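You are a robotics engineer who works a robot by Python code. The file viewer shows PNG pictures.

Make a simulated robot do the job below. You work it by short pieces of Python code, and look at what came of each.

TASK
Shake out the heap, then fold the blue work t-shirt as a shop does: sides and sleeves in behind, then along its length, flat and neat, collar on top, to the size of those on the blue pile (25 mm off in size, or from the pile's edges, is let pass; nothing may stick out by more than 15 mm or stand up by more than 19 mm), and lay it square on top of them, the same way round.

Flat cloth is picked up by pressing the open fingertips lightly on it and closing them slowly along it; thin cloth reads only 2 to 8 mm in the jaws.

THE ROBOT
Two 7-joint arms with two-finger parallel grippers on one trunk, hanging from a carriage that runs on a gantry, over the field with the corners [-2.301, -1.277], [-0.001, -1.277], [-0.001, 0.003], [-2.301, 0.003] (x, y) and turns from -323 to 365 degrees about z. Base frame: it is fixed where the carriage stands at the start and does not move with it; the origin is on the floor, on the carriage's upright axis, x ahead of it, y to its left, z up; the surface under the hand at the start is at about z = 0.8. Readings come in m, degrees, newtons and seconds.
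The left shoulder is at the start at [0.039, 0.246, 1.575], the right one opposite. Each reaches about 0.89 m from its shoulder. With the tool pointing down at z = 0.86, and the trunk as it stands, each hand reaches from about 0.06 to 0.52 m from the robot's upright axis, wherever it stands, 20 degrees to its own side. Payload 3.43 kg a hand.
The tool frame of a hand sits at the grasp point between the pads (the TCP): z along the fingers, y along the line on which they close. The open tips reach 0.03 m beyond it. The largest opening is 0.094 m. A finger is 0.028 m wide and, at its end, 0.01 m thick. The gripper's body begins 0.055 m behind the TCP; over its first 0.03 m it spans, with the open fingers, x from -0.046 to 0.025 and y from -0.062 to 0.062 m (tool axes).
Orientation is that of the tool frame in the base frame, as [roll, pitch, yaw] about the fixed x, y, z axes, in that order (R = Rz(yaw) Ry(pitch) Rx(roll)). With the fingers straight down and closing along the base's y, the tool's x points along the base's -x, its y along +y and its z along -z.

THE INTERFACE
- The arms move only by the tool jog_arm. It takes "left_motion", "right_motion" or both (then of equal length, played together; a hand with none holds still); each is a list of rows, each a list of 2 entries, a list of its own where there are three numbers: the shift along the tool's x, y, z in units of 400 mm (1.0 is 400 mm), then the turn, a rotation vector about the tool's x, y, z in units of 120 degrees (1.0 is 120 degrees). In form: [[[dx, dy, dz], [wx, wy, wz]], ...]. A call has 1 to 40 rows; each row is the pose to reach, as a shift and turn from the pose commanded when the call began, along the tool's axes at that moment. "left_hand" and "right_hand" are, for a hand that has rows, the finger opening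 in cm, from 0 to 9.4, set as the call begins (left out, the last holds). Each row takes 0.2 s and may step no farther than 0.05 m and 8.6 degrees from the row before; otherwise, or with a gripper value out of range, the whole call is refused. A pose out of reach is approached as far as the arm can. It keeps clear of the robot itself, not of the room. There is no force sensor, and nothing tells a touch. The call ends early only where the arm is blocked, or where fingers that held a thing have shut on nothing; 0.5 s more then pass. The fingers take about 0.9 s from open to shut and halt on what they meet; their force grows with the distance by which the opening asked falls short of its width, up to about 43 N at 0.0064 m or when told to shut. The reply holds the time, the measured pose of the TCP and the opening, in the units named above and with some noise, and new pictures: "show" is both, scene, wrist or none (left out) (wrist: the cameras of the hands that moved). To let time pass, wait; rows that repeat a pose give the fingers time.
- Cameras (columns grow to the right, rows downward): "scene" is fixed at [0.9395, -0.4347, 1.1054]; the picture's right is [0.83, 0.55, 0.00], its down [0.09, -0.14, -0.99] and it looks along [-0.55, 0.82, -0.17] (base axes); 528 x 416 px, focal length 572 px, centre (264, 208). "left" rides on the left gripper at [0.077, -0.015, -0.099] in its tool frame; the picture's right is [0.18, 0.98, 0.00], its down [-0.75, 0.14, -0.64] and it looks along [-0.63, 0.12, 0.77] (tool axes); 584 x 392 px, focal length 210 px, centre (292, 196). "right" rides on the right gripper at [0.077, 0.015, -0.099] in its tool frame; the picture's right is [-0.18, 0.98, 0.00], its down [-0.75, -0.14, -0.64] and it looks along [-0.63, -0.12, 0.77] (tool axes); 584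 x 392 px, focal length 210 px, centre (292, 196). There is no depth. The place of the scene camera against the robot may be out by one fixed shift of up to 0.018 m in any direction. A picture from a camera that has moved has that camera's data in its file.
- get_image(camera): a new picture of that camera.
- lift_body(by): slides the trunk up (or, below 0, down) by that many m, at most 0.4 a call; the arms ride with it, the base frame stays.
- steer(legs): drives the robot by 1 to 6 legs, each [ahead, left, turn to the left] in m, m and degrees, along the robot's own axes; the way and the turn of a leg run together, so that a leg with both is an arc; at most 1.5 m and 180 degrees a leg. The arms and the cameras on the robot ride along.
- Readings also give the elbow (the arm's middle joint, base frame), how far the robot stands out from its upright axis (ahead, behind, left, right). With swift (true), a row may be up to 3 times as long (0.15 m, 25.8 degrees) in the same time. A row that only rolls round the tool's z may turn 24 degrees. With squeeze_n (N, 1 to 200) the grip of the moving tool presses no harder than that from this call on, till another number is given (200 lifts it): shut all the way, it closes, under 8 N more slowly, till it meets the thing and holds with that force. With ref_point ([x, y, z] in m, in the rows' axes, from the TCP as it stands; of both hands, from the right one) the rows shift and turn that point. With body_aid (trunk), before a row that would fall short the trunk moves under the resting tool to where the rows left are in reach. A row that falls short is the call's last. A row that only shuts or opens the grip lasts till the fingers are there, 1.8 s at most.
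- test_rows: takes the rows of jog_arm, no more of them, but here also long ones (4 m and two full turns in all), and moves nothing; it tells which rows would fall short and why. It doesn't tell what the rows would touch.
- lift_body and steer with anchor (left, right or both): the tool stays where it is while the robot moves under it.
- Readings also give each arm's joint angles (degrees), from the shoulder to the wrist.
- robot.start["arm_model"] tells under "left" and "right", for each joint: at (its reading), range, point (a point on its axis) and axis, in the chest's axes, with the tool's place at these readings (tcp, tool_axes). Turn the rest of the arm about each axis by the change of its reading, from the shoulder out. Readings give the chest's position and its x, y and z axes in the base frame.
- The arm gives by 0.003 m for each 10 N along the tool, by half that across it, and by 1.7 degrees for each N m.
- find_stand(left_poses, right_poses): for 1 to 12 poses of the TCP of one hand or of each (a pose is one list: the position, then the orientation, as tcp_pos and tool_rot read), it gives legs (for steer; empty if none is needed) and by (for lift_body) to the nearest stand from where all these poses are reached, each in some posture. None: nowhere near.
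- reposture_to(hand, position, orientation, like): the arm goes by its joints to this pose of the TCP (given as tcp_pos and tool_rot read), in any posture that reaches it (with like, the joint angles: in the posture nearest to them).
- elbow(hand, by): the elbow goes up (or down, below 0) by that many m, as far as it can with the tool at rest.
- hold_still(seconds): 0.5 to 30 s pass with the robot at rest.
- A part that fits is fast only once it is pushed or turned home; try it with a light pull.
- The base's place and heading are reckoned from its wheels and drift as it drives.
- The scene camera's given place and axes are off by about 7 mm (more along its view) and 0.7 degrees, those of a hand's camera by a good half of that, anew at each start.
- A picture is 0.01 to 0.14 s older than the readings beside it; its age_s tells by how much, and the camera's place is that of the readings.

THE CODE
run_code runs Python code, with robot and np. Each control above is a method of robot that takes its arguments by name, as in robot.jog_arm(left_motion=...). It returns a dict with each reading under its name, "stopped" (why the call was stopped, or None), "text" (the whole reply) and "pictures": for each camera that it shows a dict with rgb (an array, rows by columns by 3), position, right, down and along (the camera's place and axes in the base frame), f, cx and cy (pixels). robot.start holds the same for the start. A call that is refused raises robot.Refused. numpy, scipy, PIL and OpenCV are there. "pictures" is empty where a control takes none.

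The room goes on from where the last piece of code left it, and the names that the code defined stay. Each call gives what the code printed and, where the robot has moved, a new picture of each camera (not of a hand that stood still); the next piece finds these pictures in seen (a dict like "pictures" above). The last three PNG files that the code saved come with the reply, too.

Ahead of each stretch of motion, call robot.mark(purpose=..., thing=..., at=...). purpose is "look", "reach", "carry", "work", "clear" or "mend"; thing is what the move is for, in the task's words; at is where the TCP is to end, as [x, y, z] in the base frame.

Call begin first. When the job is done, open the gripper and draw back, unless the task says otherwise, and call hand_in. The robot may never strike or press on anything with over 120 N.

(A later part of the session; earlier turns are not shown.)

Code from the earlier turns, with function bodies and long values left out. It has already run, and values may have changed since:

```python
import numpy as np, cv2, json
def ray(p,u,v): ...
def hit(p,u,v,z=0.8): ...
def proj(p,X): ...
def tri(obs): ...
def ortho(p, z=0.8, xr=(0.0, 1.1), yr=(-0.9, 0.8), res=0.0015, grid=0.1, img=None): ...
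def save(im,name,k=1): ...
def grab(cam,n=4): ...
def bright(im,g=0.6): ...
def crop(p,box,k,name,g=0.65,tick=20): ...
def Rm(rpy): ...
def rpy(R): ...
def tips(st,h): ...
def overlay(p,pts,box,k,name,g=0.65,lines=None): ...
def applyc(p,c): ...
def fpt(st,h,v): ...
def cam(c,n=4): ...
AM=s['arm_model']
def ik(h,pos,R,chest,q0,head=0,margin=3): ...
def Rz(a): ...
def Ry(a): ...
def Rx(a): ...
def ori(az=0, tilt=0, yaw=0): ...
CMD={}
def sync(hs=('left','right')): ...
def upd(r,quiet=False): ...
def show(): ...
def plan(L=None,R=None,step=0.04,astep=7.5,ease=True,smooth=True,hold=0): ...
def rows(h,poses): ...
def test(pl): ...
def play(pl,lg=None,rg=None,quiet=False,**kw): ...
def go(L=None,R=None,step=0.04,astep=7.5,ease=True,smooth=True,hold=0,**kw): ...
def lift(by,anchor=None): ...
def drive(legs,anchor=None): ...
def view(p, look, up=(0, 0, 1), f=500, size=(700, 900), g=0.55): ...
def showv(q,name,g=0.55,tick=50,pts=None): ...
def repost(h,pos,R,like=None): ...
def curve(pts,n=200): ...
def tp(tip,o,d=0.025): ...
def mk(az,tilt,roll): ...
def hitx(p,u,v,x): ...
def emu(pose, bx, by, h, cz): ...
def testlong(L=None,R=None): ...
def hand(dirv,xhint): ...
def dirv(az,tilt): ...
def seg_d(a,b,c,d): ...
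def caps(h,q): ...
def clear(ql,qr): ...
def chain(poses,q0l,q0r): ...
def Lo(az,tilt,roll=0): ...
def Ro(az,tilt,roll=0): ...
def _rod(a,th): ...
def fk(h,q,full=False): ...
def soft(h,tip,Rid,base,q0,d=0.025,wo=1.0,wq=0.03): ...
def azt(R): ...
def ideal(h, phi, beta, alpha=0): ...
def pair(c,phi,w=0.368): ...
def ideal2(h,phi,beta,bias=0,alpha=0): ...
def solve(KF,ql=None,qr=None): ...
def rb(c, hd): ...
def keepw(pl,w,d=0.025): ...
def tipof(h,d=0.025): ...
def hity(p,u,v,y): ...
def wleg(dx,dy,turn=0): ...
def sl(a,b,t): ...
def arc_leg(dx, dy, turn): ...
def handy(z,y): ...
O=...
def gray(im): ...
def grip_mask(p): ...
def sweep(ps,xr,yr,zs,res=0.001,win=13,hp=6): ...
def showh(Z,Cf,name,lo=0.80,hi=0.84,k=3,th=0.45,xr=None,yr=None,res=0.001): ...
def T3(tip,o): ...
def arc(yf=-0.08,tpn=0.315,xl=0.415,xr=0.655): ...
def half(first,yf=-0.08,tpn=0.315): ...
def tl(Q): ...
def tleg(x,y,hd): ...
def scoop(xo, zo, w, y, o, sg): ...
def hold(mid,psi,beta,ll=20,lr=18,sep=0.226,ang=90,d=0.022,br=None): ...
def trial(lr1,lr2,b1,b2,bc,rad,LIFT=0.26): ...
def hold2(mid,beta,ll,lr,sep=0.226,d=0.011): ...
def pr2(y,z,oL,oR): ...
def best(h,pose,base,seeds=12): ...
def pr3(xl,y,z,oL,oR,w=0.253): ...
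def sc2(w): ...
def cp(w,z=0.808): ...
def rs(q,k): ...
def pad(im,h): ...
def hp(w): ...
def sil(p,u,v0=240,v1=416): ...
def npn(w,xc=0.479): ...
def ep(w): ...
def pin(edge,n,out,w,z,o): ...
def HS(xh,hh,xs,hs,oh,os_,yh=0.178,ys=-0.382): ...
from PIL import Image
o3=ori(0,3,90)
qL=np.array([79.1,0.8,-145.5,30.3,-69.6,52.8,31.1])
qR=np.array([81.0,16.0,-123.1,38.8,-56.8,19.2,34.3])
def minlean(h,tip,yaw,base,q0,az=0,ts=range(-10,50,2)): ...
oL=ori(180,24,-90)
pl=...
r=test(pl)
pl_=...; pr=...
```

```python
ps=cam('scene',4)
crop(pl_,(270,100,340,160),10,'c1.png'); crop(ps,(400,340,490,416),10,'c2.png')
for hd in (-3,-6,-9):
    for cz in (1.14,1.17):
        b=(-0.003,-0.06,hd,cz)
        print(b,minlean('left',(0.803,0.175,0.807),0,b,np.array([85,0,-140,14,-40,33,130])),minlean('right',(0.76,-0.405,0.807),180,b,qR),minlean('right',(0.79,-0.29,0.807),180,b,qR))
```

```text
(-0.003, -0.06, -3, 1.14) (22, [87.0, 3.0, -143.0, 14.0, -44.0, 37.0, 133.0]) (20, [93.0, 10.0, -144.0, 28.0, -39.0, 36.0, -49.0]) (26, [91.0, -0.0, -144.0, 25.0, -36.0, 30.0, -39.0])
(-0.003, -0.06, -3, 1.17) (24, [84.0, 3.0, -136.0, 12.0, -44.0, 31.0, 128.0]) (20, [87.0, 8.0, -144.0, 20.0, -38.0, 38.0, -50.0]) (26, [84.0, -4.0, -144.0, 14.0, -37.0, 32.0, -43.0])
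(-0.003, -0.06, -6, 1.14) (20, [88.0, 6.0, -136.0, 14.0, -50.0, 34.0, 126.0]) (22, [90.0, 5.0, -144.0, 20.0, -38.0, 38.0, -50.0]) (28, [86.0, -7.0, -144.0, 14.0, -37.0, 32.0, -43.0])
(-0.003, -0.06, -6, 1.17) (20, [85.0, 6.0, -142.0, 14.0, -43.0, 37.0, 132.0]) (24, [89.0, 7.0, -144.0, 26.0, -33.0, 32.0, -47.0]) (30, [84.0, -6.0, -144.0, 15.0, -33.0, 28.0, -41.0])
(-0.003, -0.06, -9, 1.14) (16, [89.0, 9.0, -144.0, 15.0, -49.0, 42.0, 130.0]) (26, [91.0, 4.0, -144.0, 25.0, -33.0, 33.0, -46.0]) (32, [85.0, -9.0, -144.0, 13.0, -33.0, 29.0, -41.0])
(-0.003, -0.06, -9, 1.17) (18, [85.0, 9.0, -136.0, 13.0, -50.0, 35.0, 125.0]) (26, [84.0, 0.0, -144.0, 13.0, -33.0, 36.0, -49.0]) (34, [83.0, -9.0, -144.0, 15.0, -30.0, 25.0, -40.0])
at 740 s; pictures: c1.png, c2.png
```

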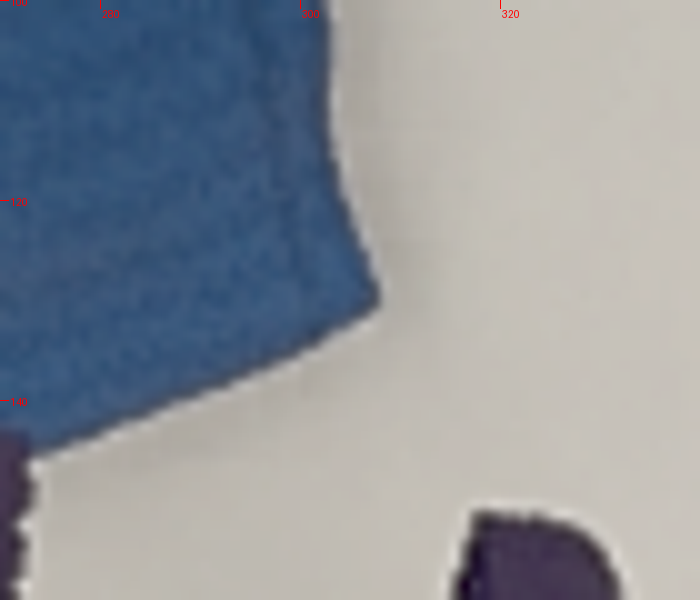

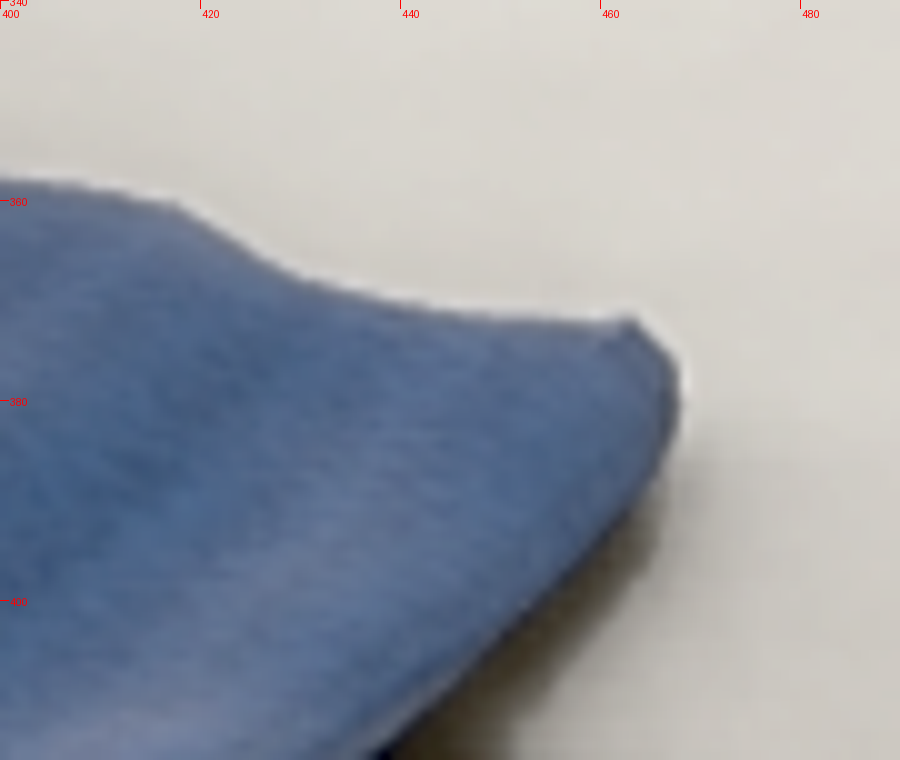

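```python
print(tri([pl_,ps],[(307.8,130.3),(463,372)]) if False else '')
robot.mark(purpose='reach',thing='far side of the blue work t-shirt',at=[0.79,0.18,0.835])
lift(-0.15)
drive([tleg(-0.002,-0.06,-3)])
```

```text
left [0.6543, 0.1903, 0.9213] err [0. 0. 0.] 0.0 grip 0.0297 q [99.0, 23.4, -105.0, 62.6, -72.3, 4.1, 93.2] elb [0.337, 0.324, 1.204]
right [0.6545, -0.3689, 0.9216] err [0. 0. 0.] 0.0 grip 0.026 q [109.0, 35.8, -124.5, 68.6, -63.4, 15.7, -22.7] elb [0.327, -0.453, 1.239]
chest [-0.0087, -0.0428, 1.1609] base [-0.0071, -0.0381, 2.0] t 742.7
left [0.6766, 0.1111, 0.9202] err [0. 0. 0.] 0.0 grip 0.0297 q [98.9, 23.4, -105.0, 62.6, -72.3, 4.0, 93.3] elb [0.373, 0.271, 1.203]
right [0.6287, -0.4462, 0.9206] err [0. 0. 0.] 0.0 grip 0.026 q [109.0, 35.7, -124.6, 68.5, -63.4, 15.7, -22.7] elb [0.296, -0.503, 1.238]
chest [-0.0039, -0.0644, 1.1609] base [-0.0004, -0.0636, -2.6] t 744.2
at 744 s; pictures: scene, right, left
```

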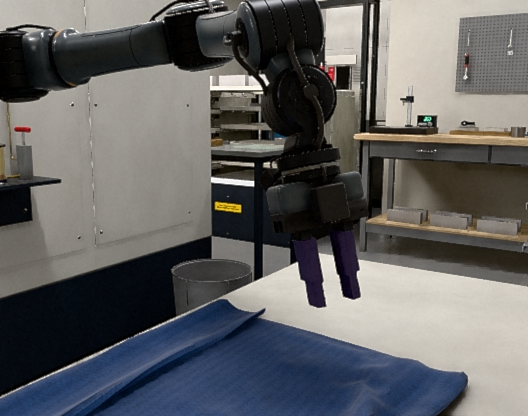

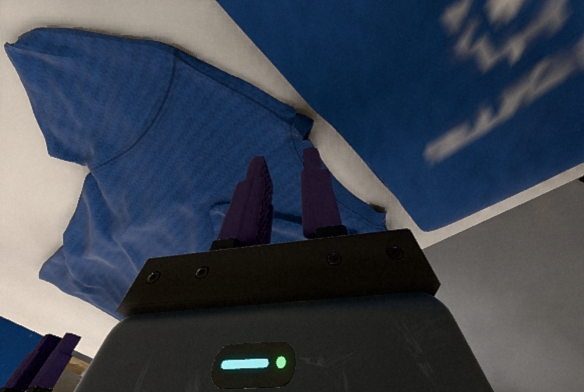

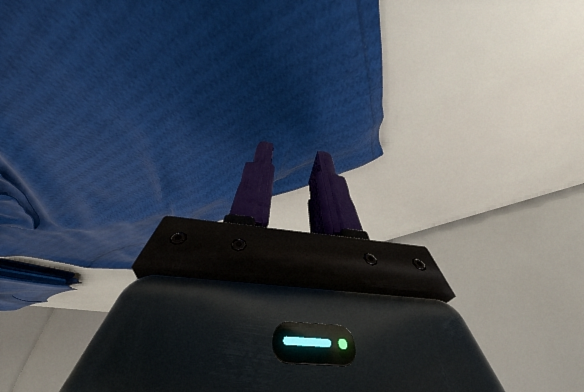

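```python
pr2=cam('right',4); pl2=cam('left',4)
print(tri([(pl_,307.8,130.3),(ps,463,372)]))
print(tri([(pl_,307.8,130.3),(pl2,383,154)]))
print(tri([(pl2,383,154),(ps,463,372)]))
crop(pr2,(110,10,330,150),5,'c1.png')
O(pr2,'or.png',xr=(0.55,0.95),yr=(-0.52,-0.12),res=0.0004,z=0.806,grid=0.02)
crop(pr,(220,0,400,120),6,'c2.png')
```

```text
(array([0.806, 0.184, 0.813]), [array([-0.4, -0.4]), array([ 1. , -0.5])])
(array([0.811, 0.184, 0.807]), [array([ 0.2, -0.5]), array([-0.4,  0.7])])
(array([0.805, 0.184, 0.812]), [array([0.2, 0.2]), array([-0.2,  0.2])])
at 744 s; pictures: c1.png, or.png, c2.png
```

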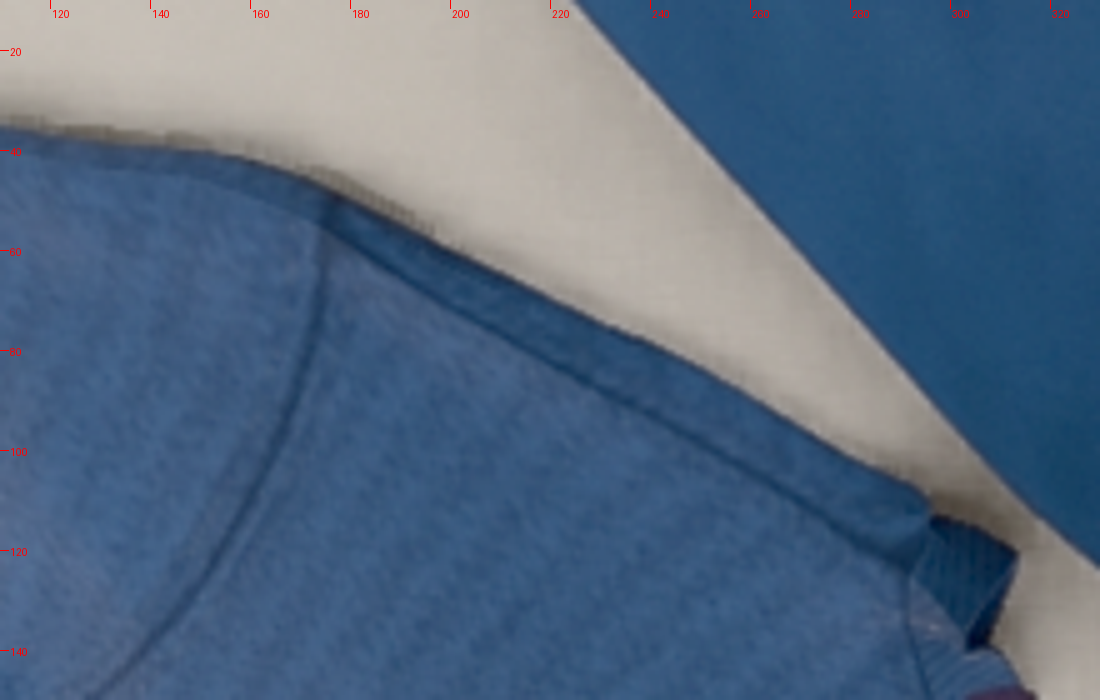

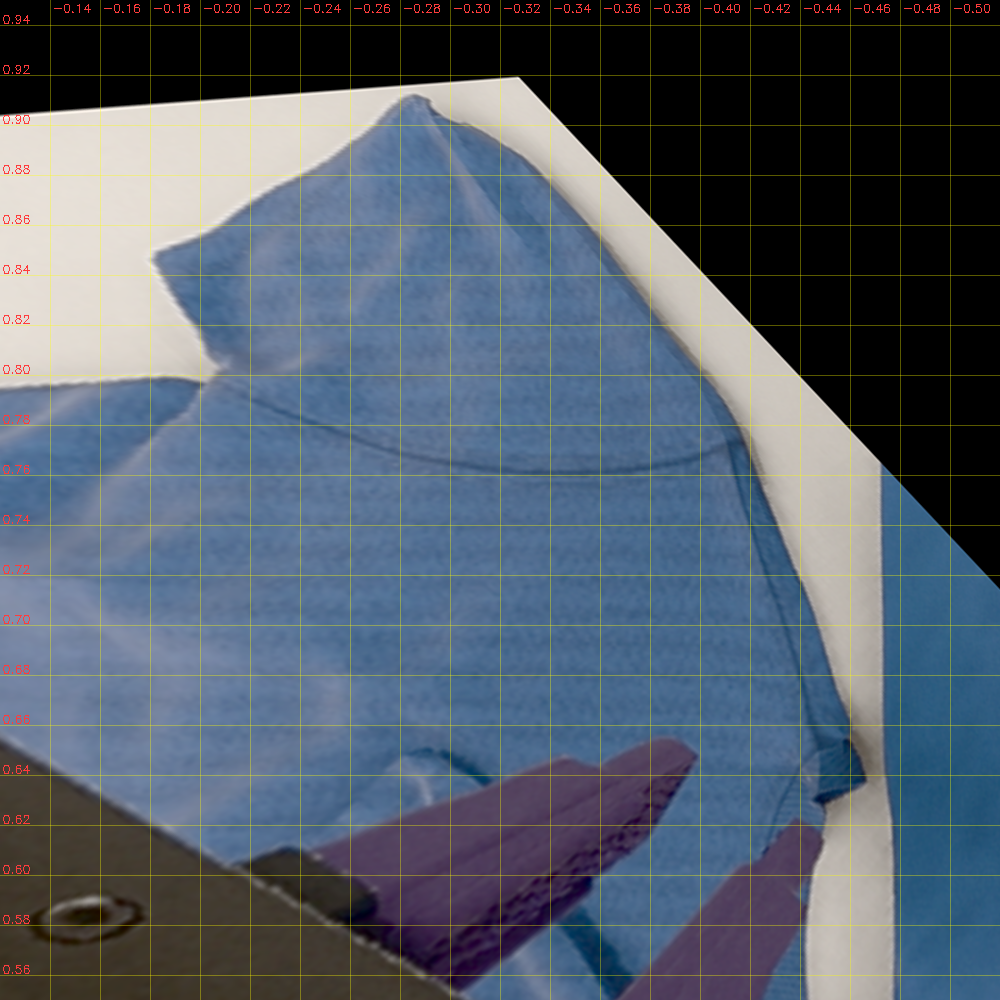

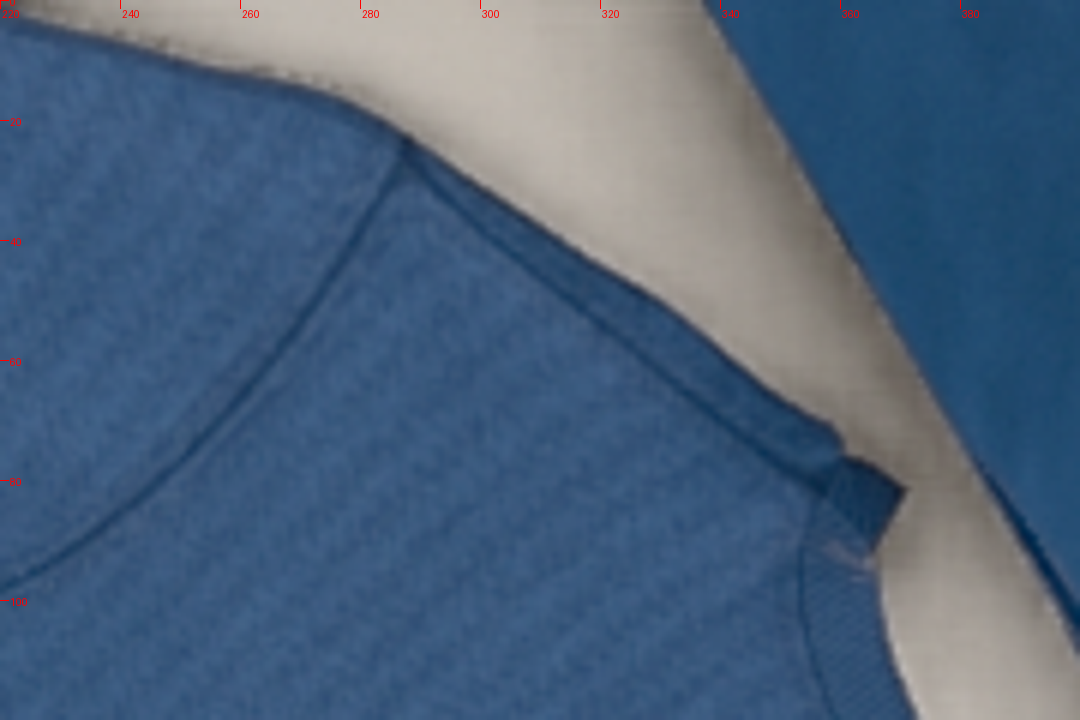

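```python
def cpose(P,o,w,nout):
    # pose with the low corner of the outer finger's inner face at P
    s=np.sign(o[:,1]@nout); c=-np.sign(o[2,0])
    tip=np.array(P,float)-s*o[:,1]*w/2-c*o[:,0]*0.014
    return T3(tip,o)
def lean2(tx,ty,yaw):
    t=np.degrees(np.arctan(np.hypot(np.tan(np.radians(tx)),np.tan(np.radians(ty)))))
    az=np.degrees(np.arctan2(np.tan(np.radians(ty)),np.tan(np.radians(tx))))
    return ori(az,t,yaw)
w=0.036
for tL,tR in ((22,22),(24,24),(26,26),(28,28)):
    oLf=lean2(tL,-7,0); oRf=lean2(tR,7,180)
    gL=cpose((0.787,0.194,0.8025),oLf,w,np.array([0,1,0])); gR=cpose((0.765,-0.430,0.8025),oRf,w,np.array([0,-1,0]))
    up=lambda g,d:(g[0]+np.array(d),g[1])
    pl=plan(L=[up(gL,(-0.01,0,0.035)),gL],R=[up(gR,(-0.01,0,0.035)),gR],step=0.03)
    r=test(pl); print(tL,tR,r['text'][:330]); print(oLf[:,1].round(2),oRf[:,1].round(2))
```

```text
8 rows: right hand would fall short: row 8 (row 8: joint 3 at its end (1 is at the shoulder); short by 0.008 m and 0.0 degrees; another posture of the arm reaches the last pose; with body_aid the robot looks for a place from which the rows are in reach)
22 22 right hand would fall short: row 8 (row 8: joint 3 at its end (1 is at the shoulder); short by 0.008 m and 0.0 degrees; another posture of the arm reaches the last pose; with body_aid the robot looks for a place from which the rows are in reach)
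[ 0.02  0.99 -0.11] [ 0.02 -0.99 -0.11]
8 rows: every row is in reach
24 24 every row is in reach
[ 0.02  0.99 -0.11] [ 0.02 -0.99 -0.11]
8 rows: every row is in reach
26 26 every row is in reach
[ 0.03  0.99 -0.11] [ 0.03 -0.99 -0.11]
9 rows: every row is in reach
28 28 every row is in reach
[ 0.03  0.99 -0.11] [ 0.03 -0.99 -0.11]
at 744 s; pictures: scene
```

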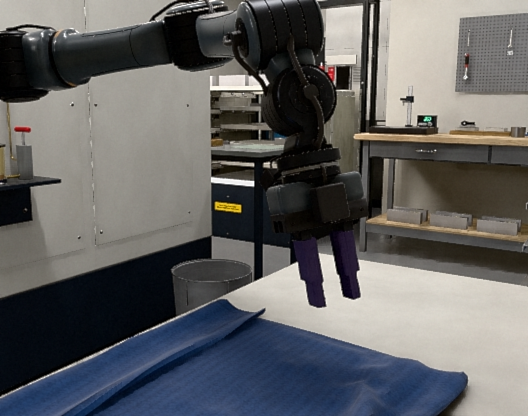

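```python
oLf=lean2(23,-7,0); oRf=lean2(24.5,7,180)
gL=cpose((0.787,0.194,0.8025),oLf,w,np.array([0,1,0])); gR=cpose((0.765,-0.430,0.8025),oRf,w,np.array([0,-1,0]))
pl=plan(L=[up(gL,(-0.02,0,0.045)),up(gL,(0,0,0.014))],R=[up(gR,(-0.02,0,0.045)),up(gR,(0,0,0.014))],step=0.03,hold=1)
r=test(pl); print(r['text'][:200])
if 'every row' in r['text']:
    play(pl,lg=3.6,rg=3.6)
    a=cam('left',3); b=cam('right',3)
    crop(a,(220,90,380,230),6,'c1.png'); crop(b,(200,80,380,230),6,'c2.png'); crop(cam('scene',3),(400,300,528,416),7,'c3.png')
```

```text
9 rows: every row is in reach
every row is in reach
left [0.7877, 0.1791, 0.8517] err [-0.1 -0.7  0.3] 0.3 grip 0.0356 q [86.9, 7.9, -126.9, 15.5, -46.5, 31.7, 121.9] elb [0.386, 0.185, 1.124]
right [0.765, -0.4157, 0.8516] err [0.  0.1 0.2] 0.3 grip 0.0359 q [87.1, 10.7, -135.9, 16.3, -36.8, 39.0, -55.7] elb [0.357, -0.37, 1.122]
chest [-0.004, -0.0647, 1.1613] base [-0.0004, -0.0637, -2.6] t 746.6
at 747 s; pictures: scene, right, left, c1.png, c2.png, c3.png
```

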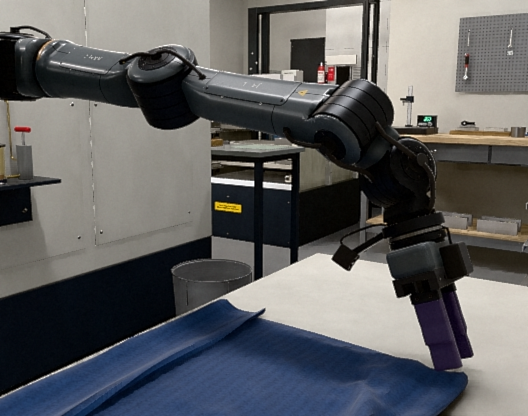

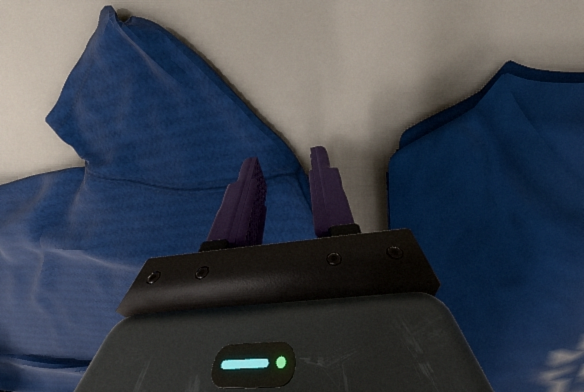

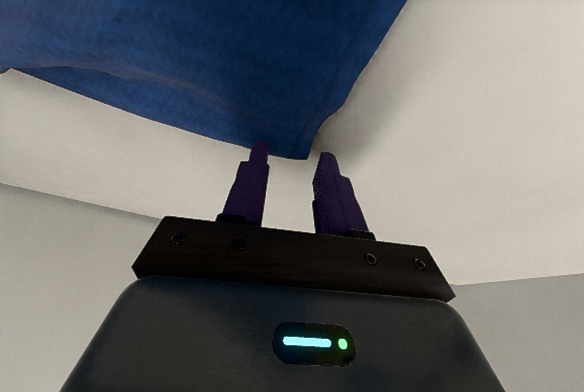

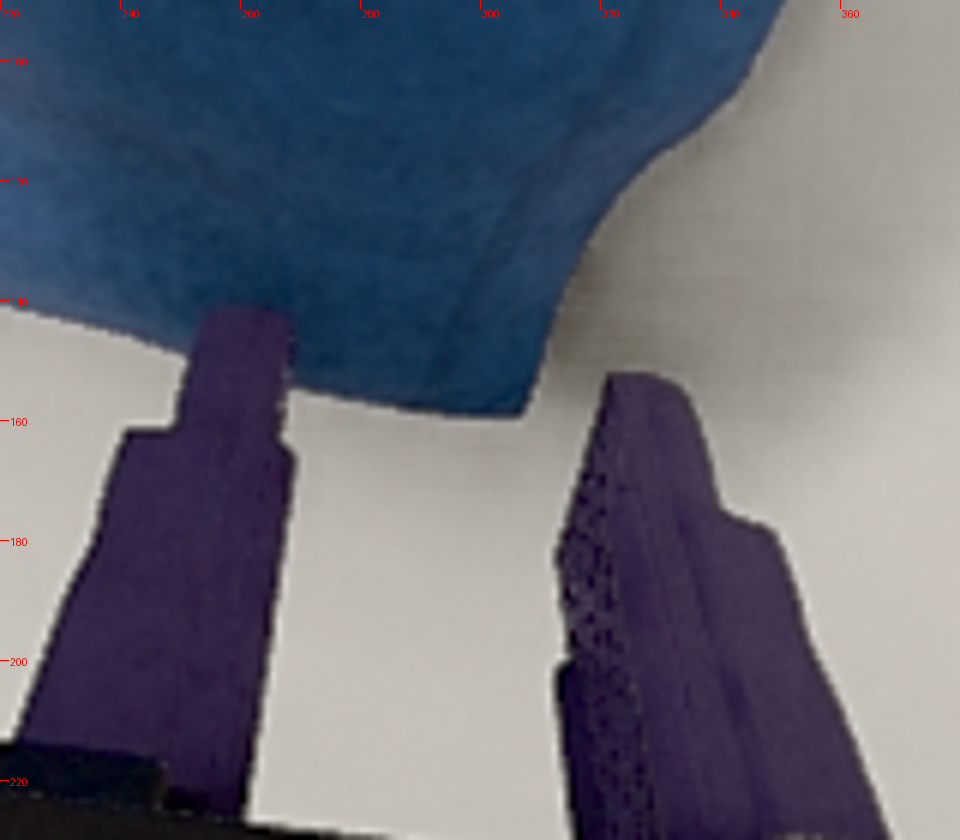

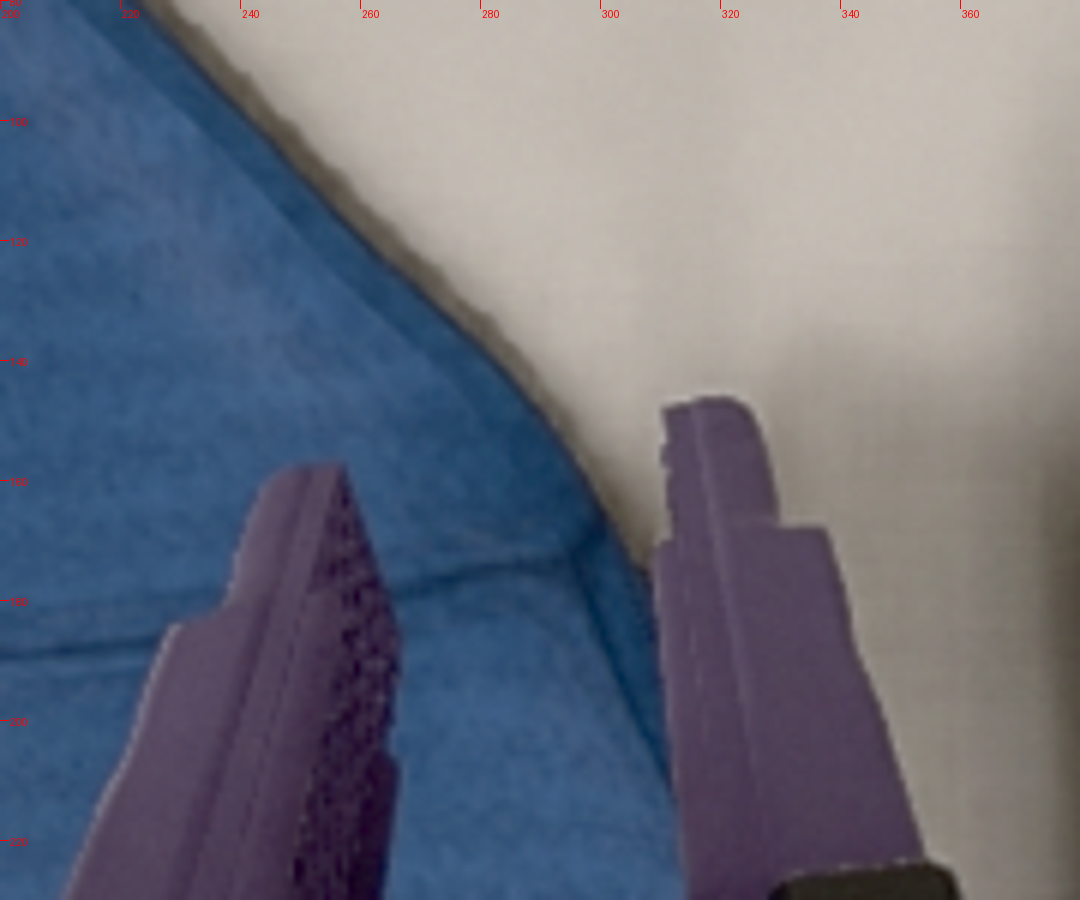

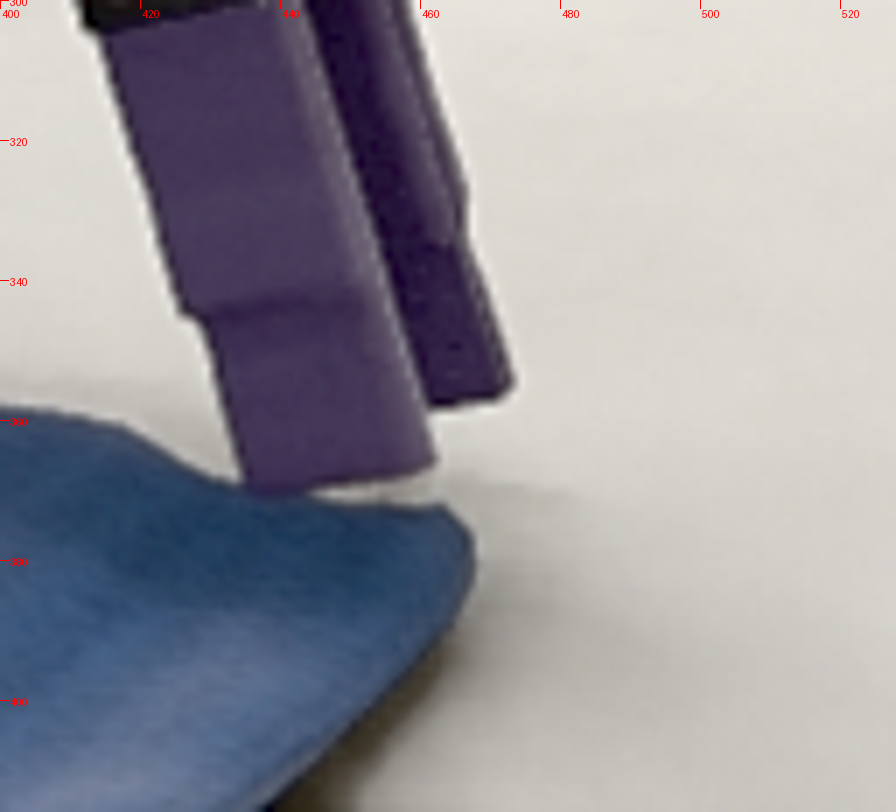

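```python
robot.mark(purpose='work',thing='far side of the blue work t-shirt',at=[float(v) for v in gL[0]])
go(L=[gL],R=[gR],step=0.008,hold=1)
def closeto(wi,shift):
    # outer finger's low corner travels inward; the inner one only a little outward
    a=cpose((0.787,0.194-shift,0.8022),oLf,wi,np.array([0,1,0])); b=cpose((0.765,-0.430+shift,0.8022),oRf,wi,np.array([0,-1,0]))
    return a,b
for wi,sh,hd_ in ((0.024,0.009,1),(0.012,0.018,1),(0.0,0.026,3)):
    a,b=closeto(max(wi,0.003),sh)
    r=go(L=[a],R=[b],step=0.003,ease=False,hold=hd_,lg=wi*100,rg=wi*100,quiet=wi>0)
    if r.get('stopped'): break
a=cam('left',3); b=cam('right',3)
crop(a,(220,90,380,230),6,'c1.png'); crop(b,(200,80,380,230),6,'c2.png'); crop(cam('scene',3),(400,300,528,416),7,'c3.png')
```

```text
left [0.7876, 0.1791, 0.8377] err [-0.2 -0.7  0.3] 0.3 grip 0.0356 q [86.0, 7.9, -129.8, 16.2, -43.2, 32.6, 125.1] elb [0.385, 0.186, 1.117]
right [0.7645, -0.4161, 0.8374] err [-0.5 -0.3  0. ] 0.3 grip 0.0359 q [85.3, 10.1, -137.8, 14.8, -34.1, 39.9, -53.5] elb [0.356, -0.367, 1.11]
chest [-0.0039, -0.0648, 1.1608] base [-0.0004, -0.0637, -2.6] t 747.7
left [0.7887, 0.1699, 0.8353] err [ 0.5 -0.3  0.1] 0.1 grip 0.0031 q [85.4, 6.2, -132.0, 14.7, -42.2, 33.9, 127.1] elb [0.385, 0.177, 1.113]
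right [0.7655, -0.4069, 0.8354] err [ 0.1 -0.7  0.1] 0.3 grip 0.0022 q [85.2, 9.5, -137.5, 15.1, -34.2, 39.5, -53.5] elb [0.357, -0.363, 1.1099]
chest [-0.0038, -0.0648, 1.1608] base [-0.0004, -0.0637, -2.6] t 751.8
at 752 s; pictures: scene, right, left, c1.png, c2.png, c3.png
```

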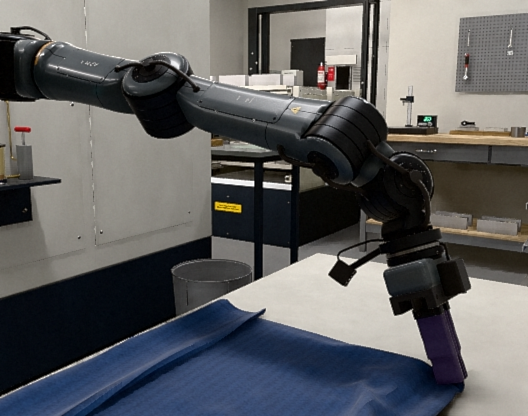

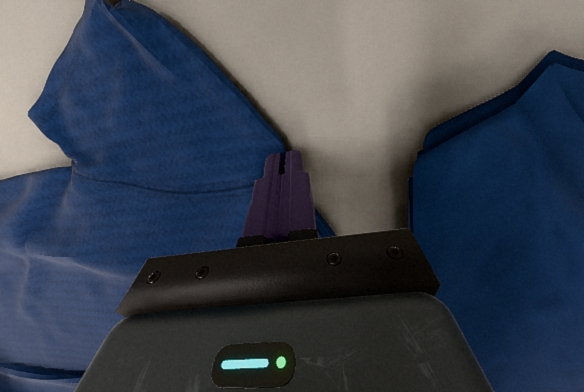

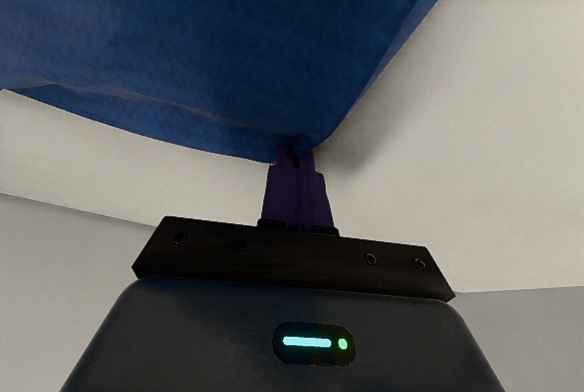

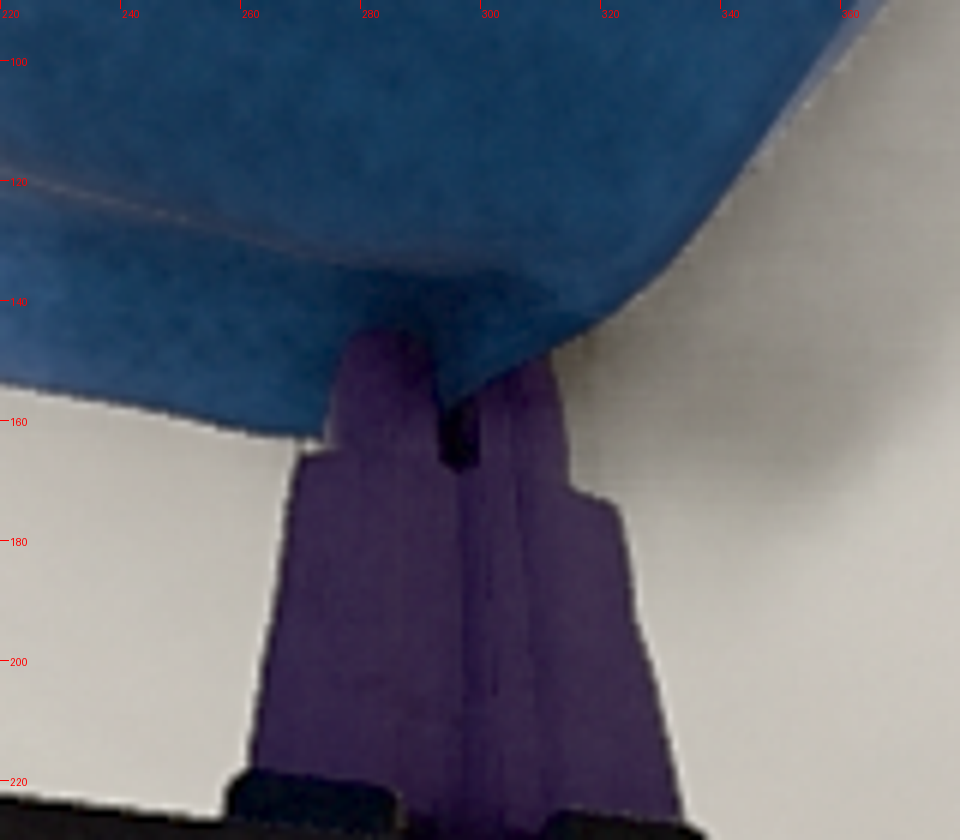

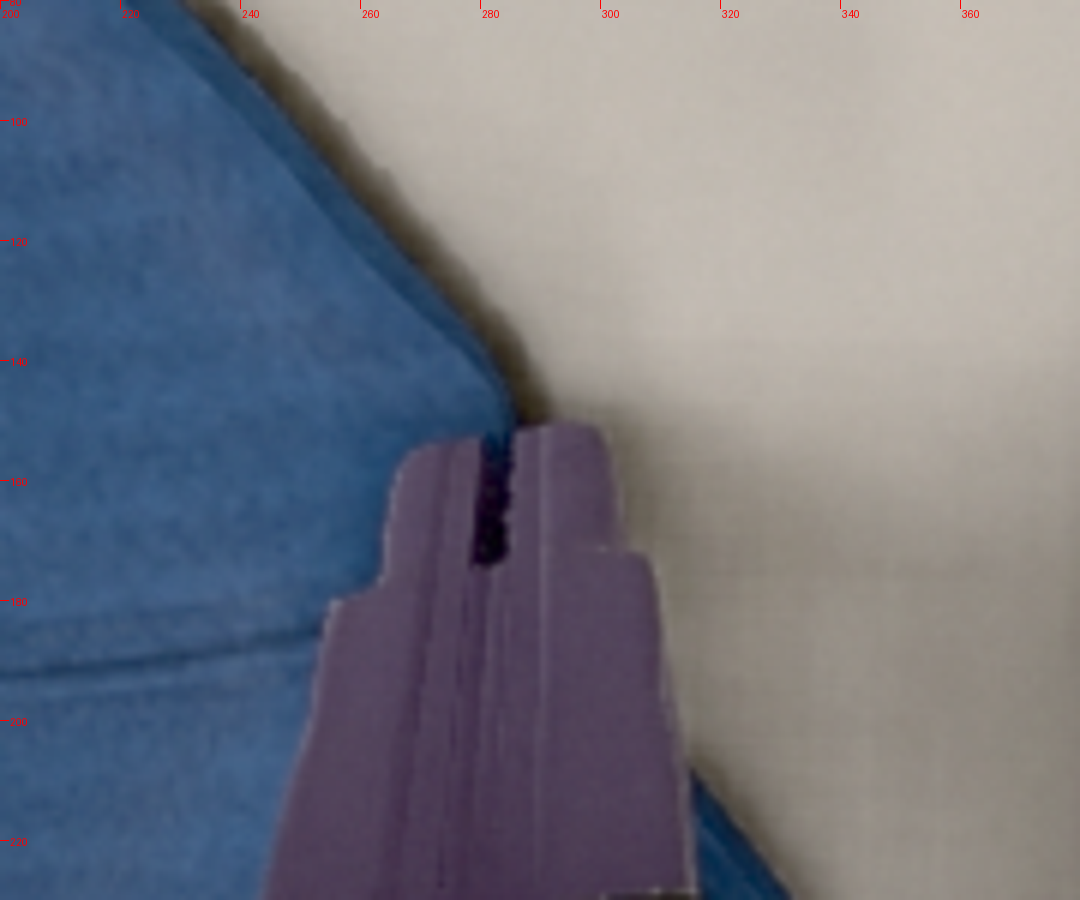

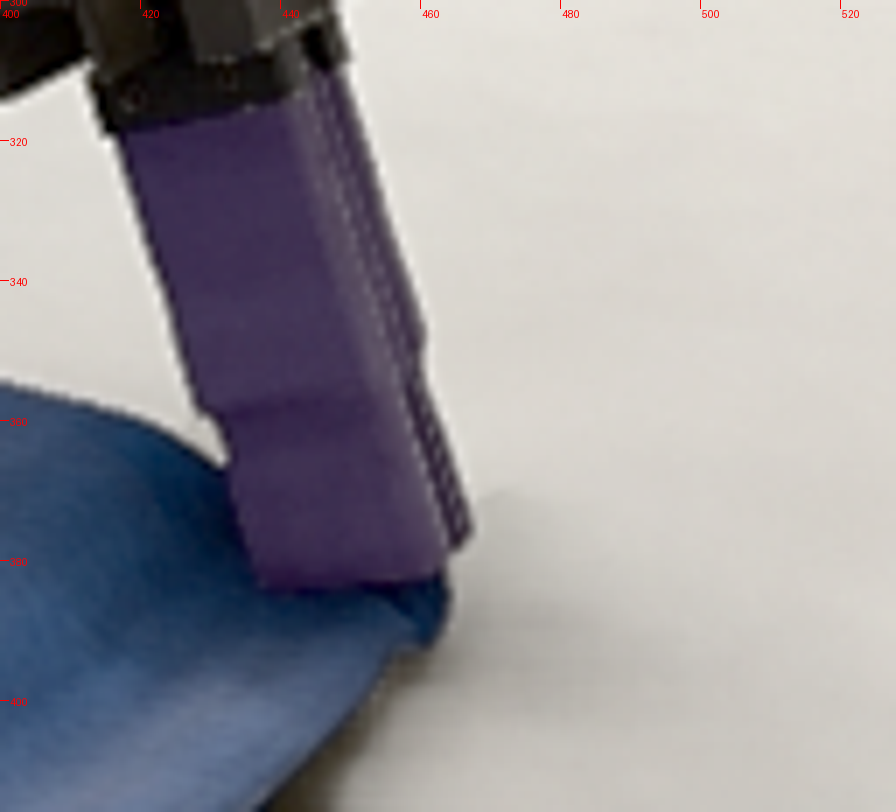

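```python
refL=np.array([0.008,0,0.028]); refR=np.array([-0.008,0,0.028])
def PR(p,o,ref): return (np.array(p,float)-o@ref,o)
print(CMD['left'][0]+CMD['left'][1]@refL, CMD['right'][0]+CMD['right'][1]@refR)
robot.mark(purpose='work',thing='far side of the blue work t-shirt',at=[0.645,0.17,0.85])
KL=[PR((0.785,0.167,0.825),lean2(23,-8,-6),refL),PR((0.768,0.168,0.848),lean2(22,-10,-22),refL),PR((0.72,0.172,0.872),lean2(18,-12,-75),refL),PR((0.68,0.176,0.853),lean2(12,-14,-125),refL),PR((0.646,0.18,0.823),lean2(8,-15,-160),refL)]
KR=[PR((0.764,-0.404,0.822),lean2(24,8,180),refR),PR((0.75,-0.404,0.84),lean2(23,10,180),refR),PR((0.712,-0.404,0.858),lean2(19,12,180),refR),PR((0.68,-0.404,0.845),lean2(15,12,180),refR),PR((0.654,-0.404,0.823),lean2(12,12,180),refR)]
pl=plan(L=KL,R=KR,step=0.012,astep=7.5); r=test(pl); print(r['text'][:300])
if 'every row' in r['text']:
    go(L=KL[:2],R=KR[:2],step=0.012)
    a=cam('left',3); b=cam('right',3)
    Image.fromarray(bright(b['rgb']) if False else b['rgb']).resize((1168,784),Image.LANCZOS).save('r.png')
    crop(a,(0,0,584,300),2,'c1.png'); crop(cam('scene',3),(200,250,528,416),4,'c3.png')
```

```text
[0.792 0.167 0.807] [ 0.77  -0.403  0.807]
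24 rows: every row is in reach
every row is in reach
left [0.7638, 0.1702, 0.8762] err [-0.6  0.4 -0.6] 0.4 grip 0.0029 q [94.1, 20.5, -117.5, 40.8, -49.6, 19.6, 102.0] elb [0.379, 0.256, 1.17]
right [0.7467, -0.4085, 0.8695] err [0.1 0.2 1. ] 0.2 grip 0.0022 q [92.1, 18.3, -123.5, 30.1, -45.6, 30.2, -62.9] elb [0.35, -0.41, 1.156]
chest [-0.004, -0.0646, 1.1607] base [-0.0004, -0.0637, -2.6] t 753.4
at 754 s; pictures: scene, right, left, r.png, c1.png, c3.png
```

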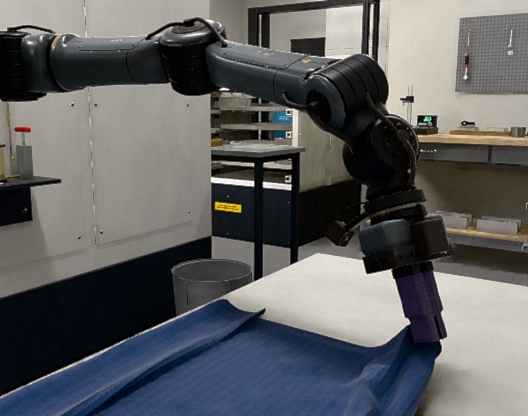

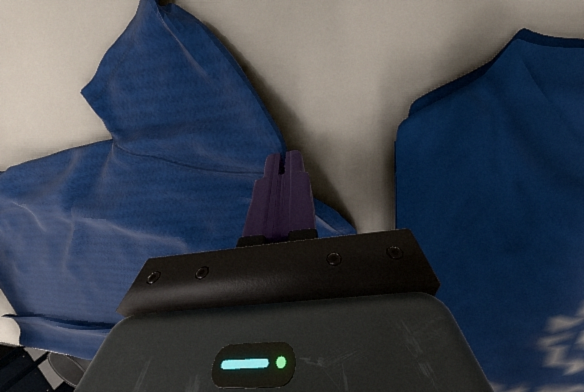

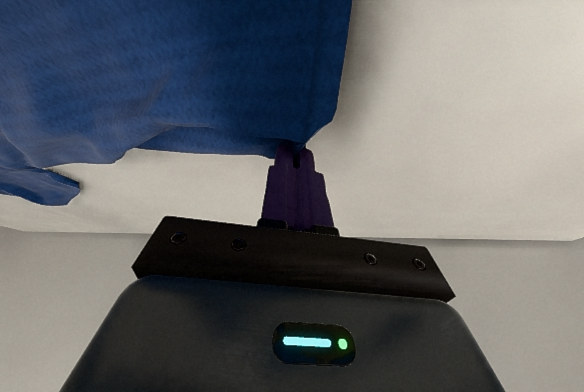

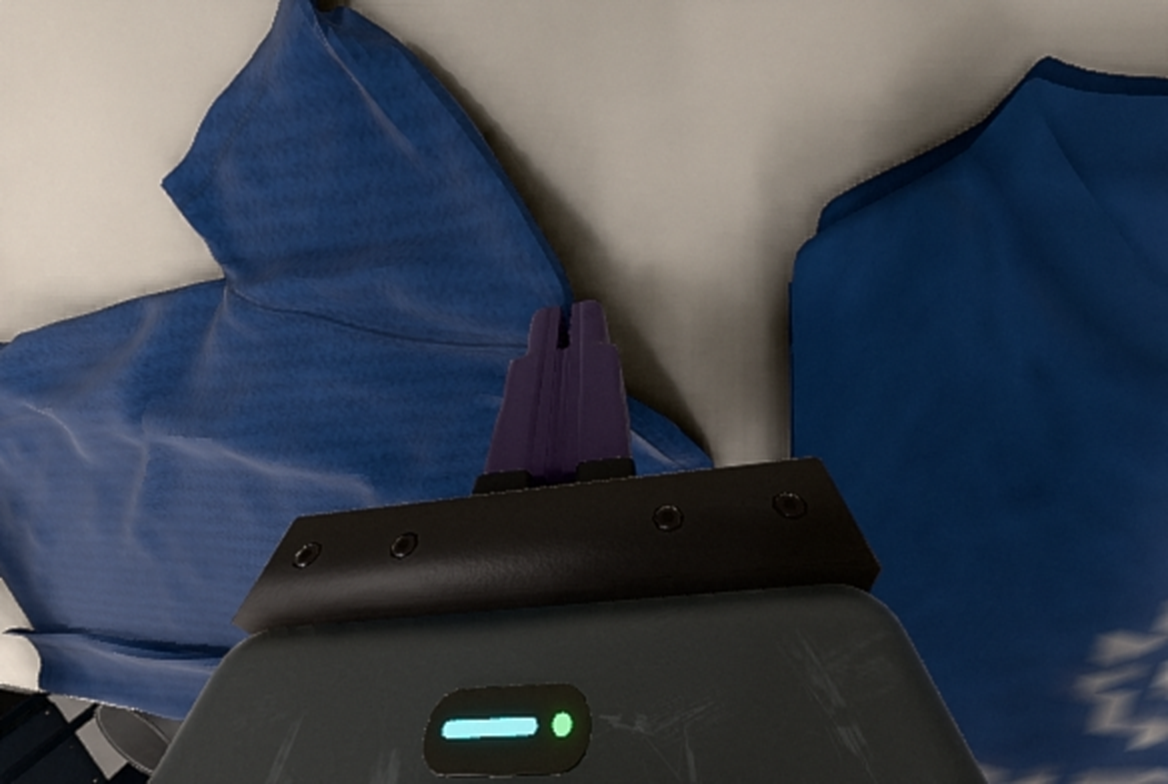

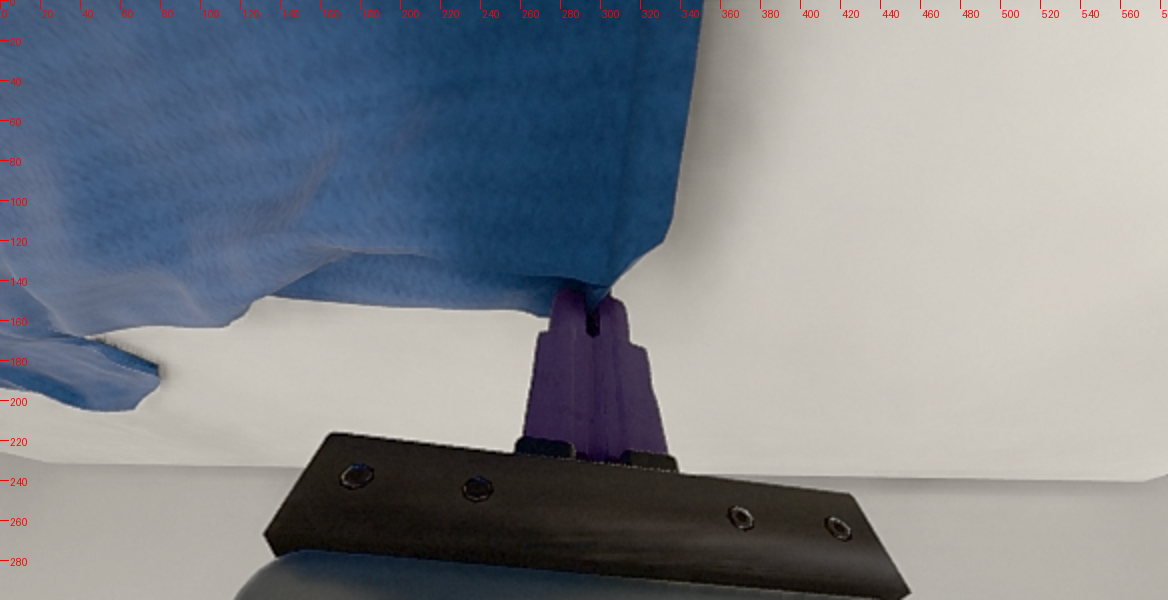

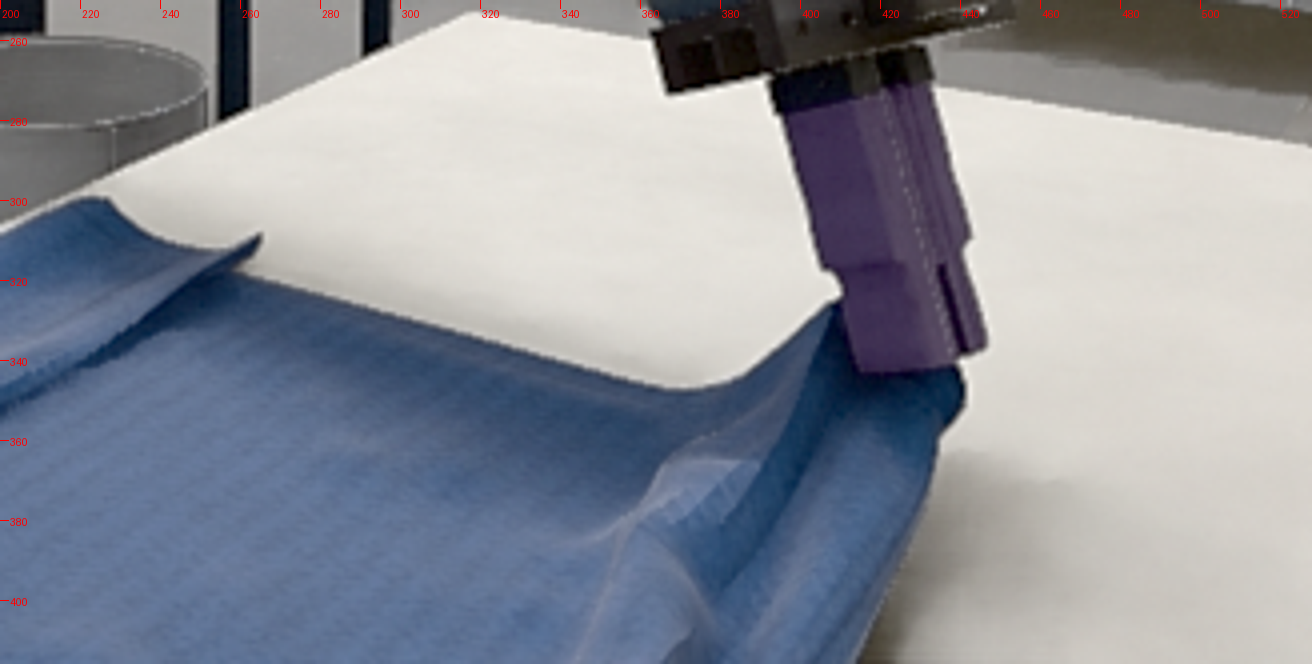

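```python
go(L=[PR((0.755,0.181,0.862),lean2(21,-12,-42),refL)],R=[PR((0.738,-0.412,0.853),lean2(22,12,180),refR)],step=0.008,hold=1)
a=cam('left',3); b=cam('right',3)
Image.fromarray(b['rgb']).resize((1168,784),Image.LANCZOS).save('r.png')
crop(a,(0,0,584,300),2,'c1.png'); crop(cam('scene',3),(200,250,528,416),4,'c3.png')
```

```text
left [0.7501, 0.1815, 0.8902] err [-0.4  0.1 -0.6] 0.3 grip 0.0029 q [99.2, 24.6, -124.1, 49.3, -45.4, 23.5, 88.0] elb [0.3711, 0.281, 1.194]
right [0.7352, -0.418, 0.8815] err [ 0.1 -0.3  0.1] 0.3 grip 0.0022 q [94.1, 21.8, -122.1, 34.2, -47.5, 31.0, -64.1] elb [0.344, -0.429, 1.167]
chest [-0.0039, -0.0647, 1.1603] base [-0.0004, -0.0637, -2.6] t 755.0
at 756 s; pictures: scene, right, left, r.png, c1.png, c3.png
```

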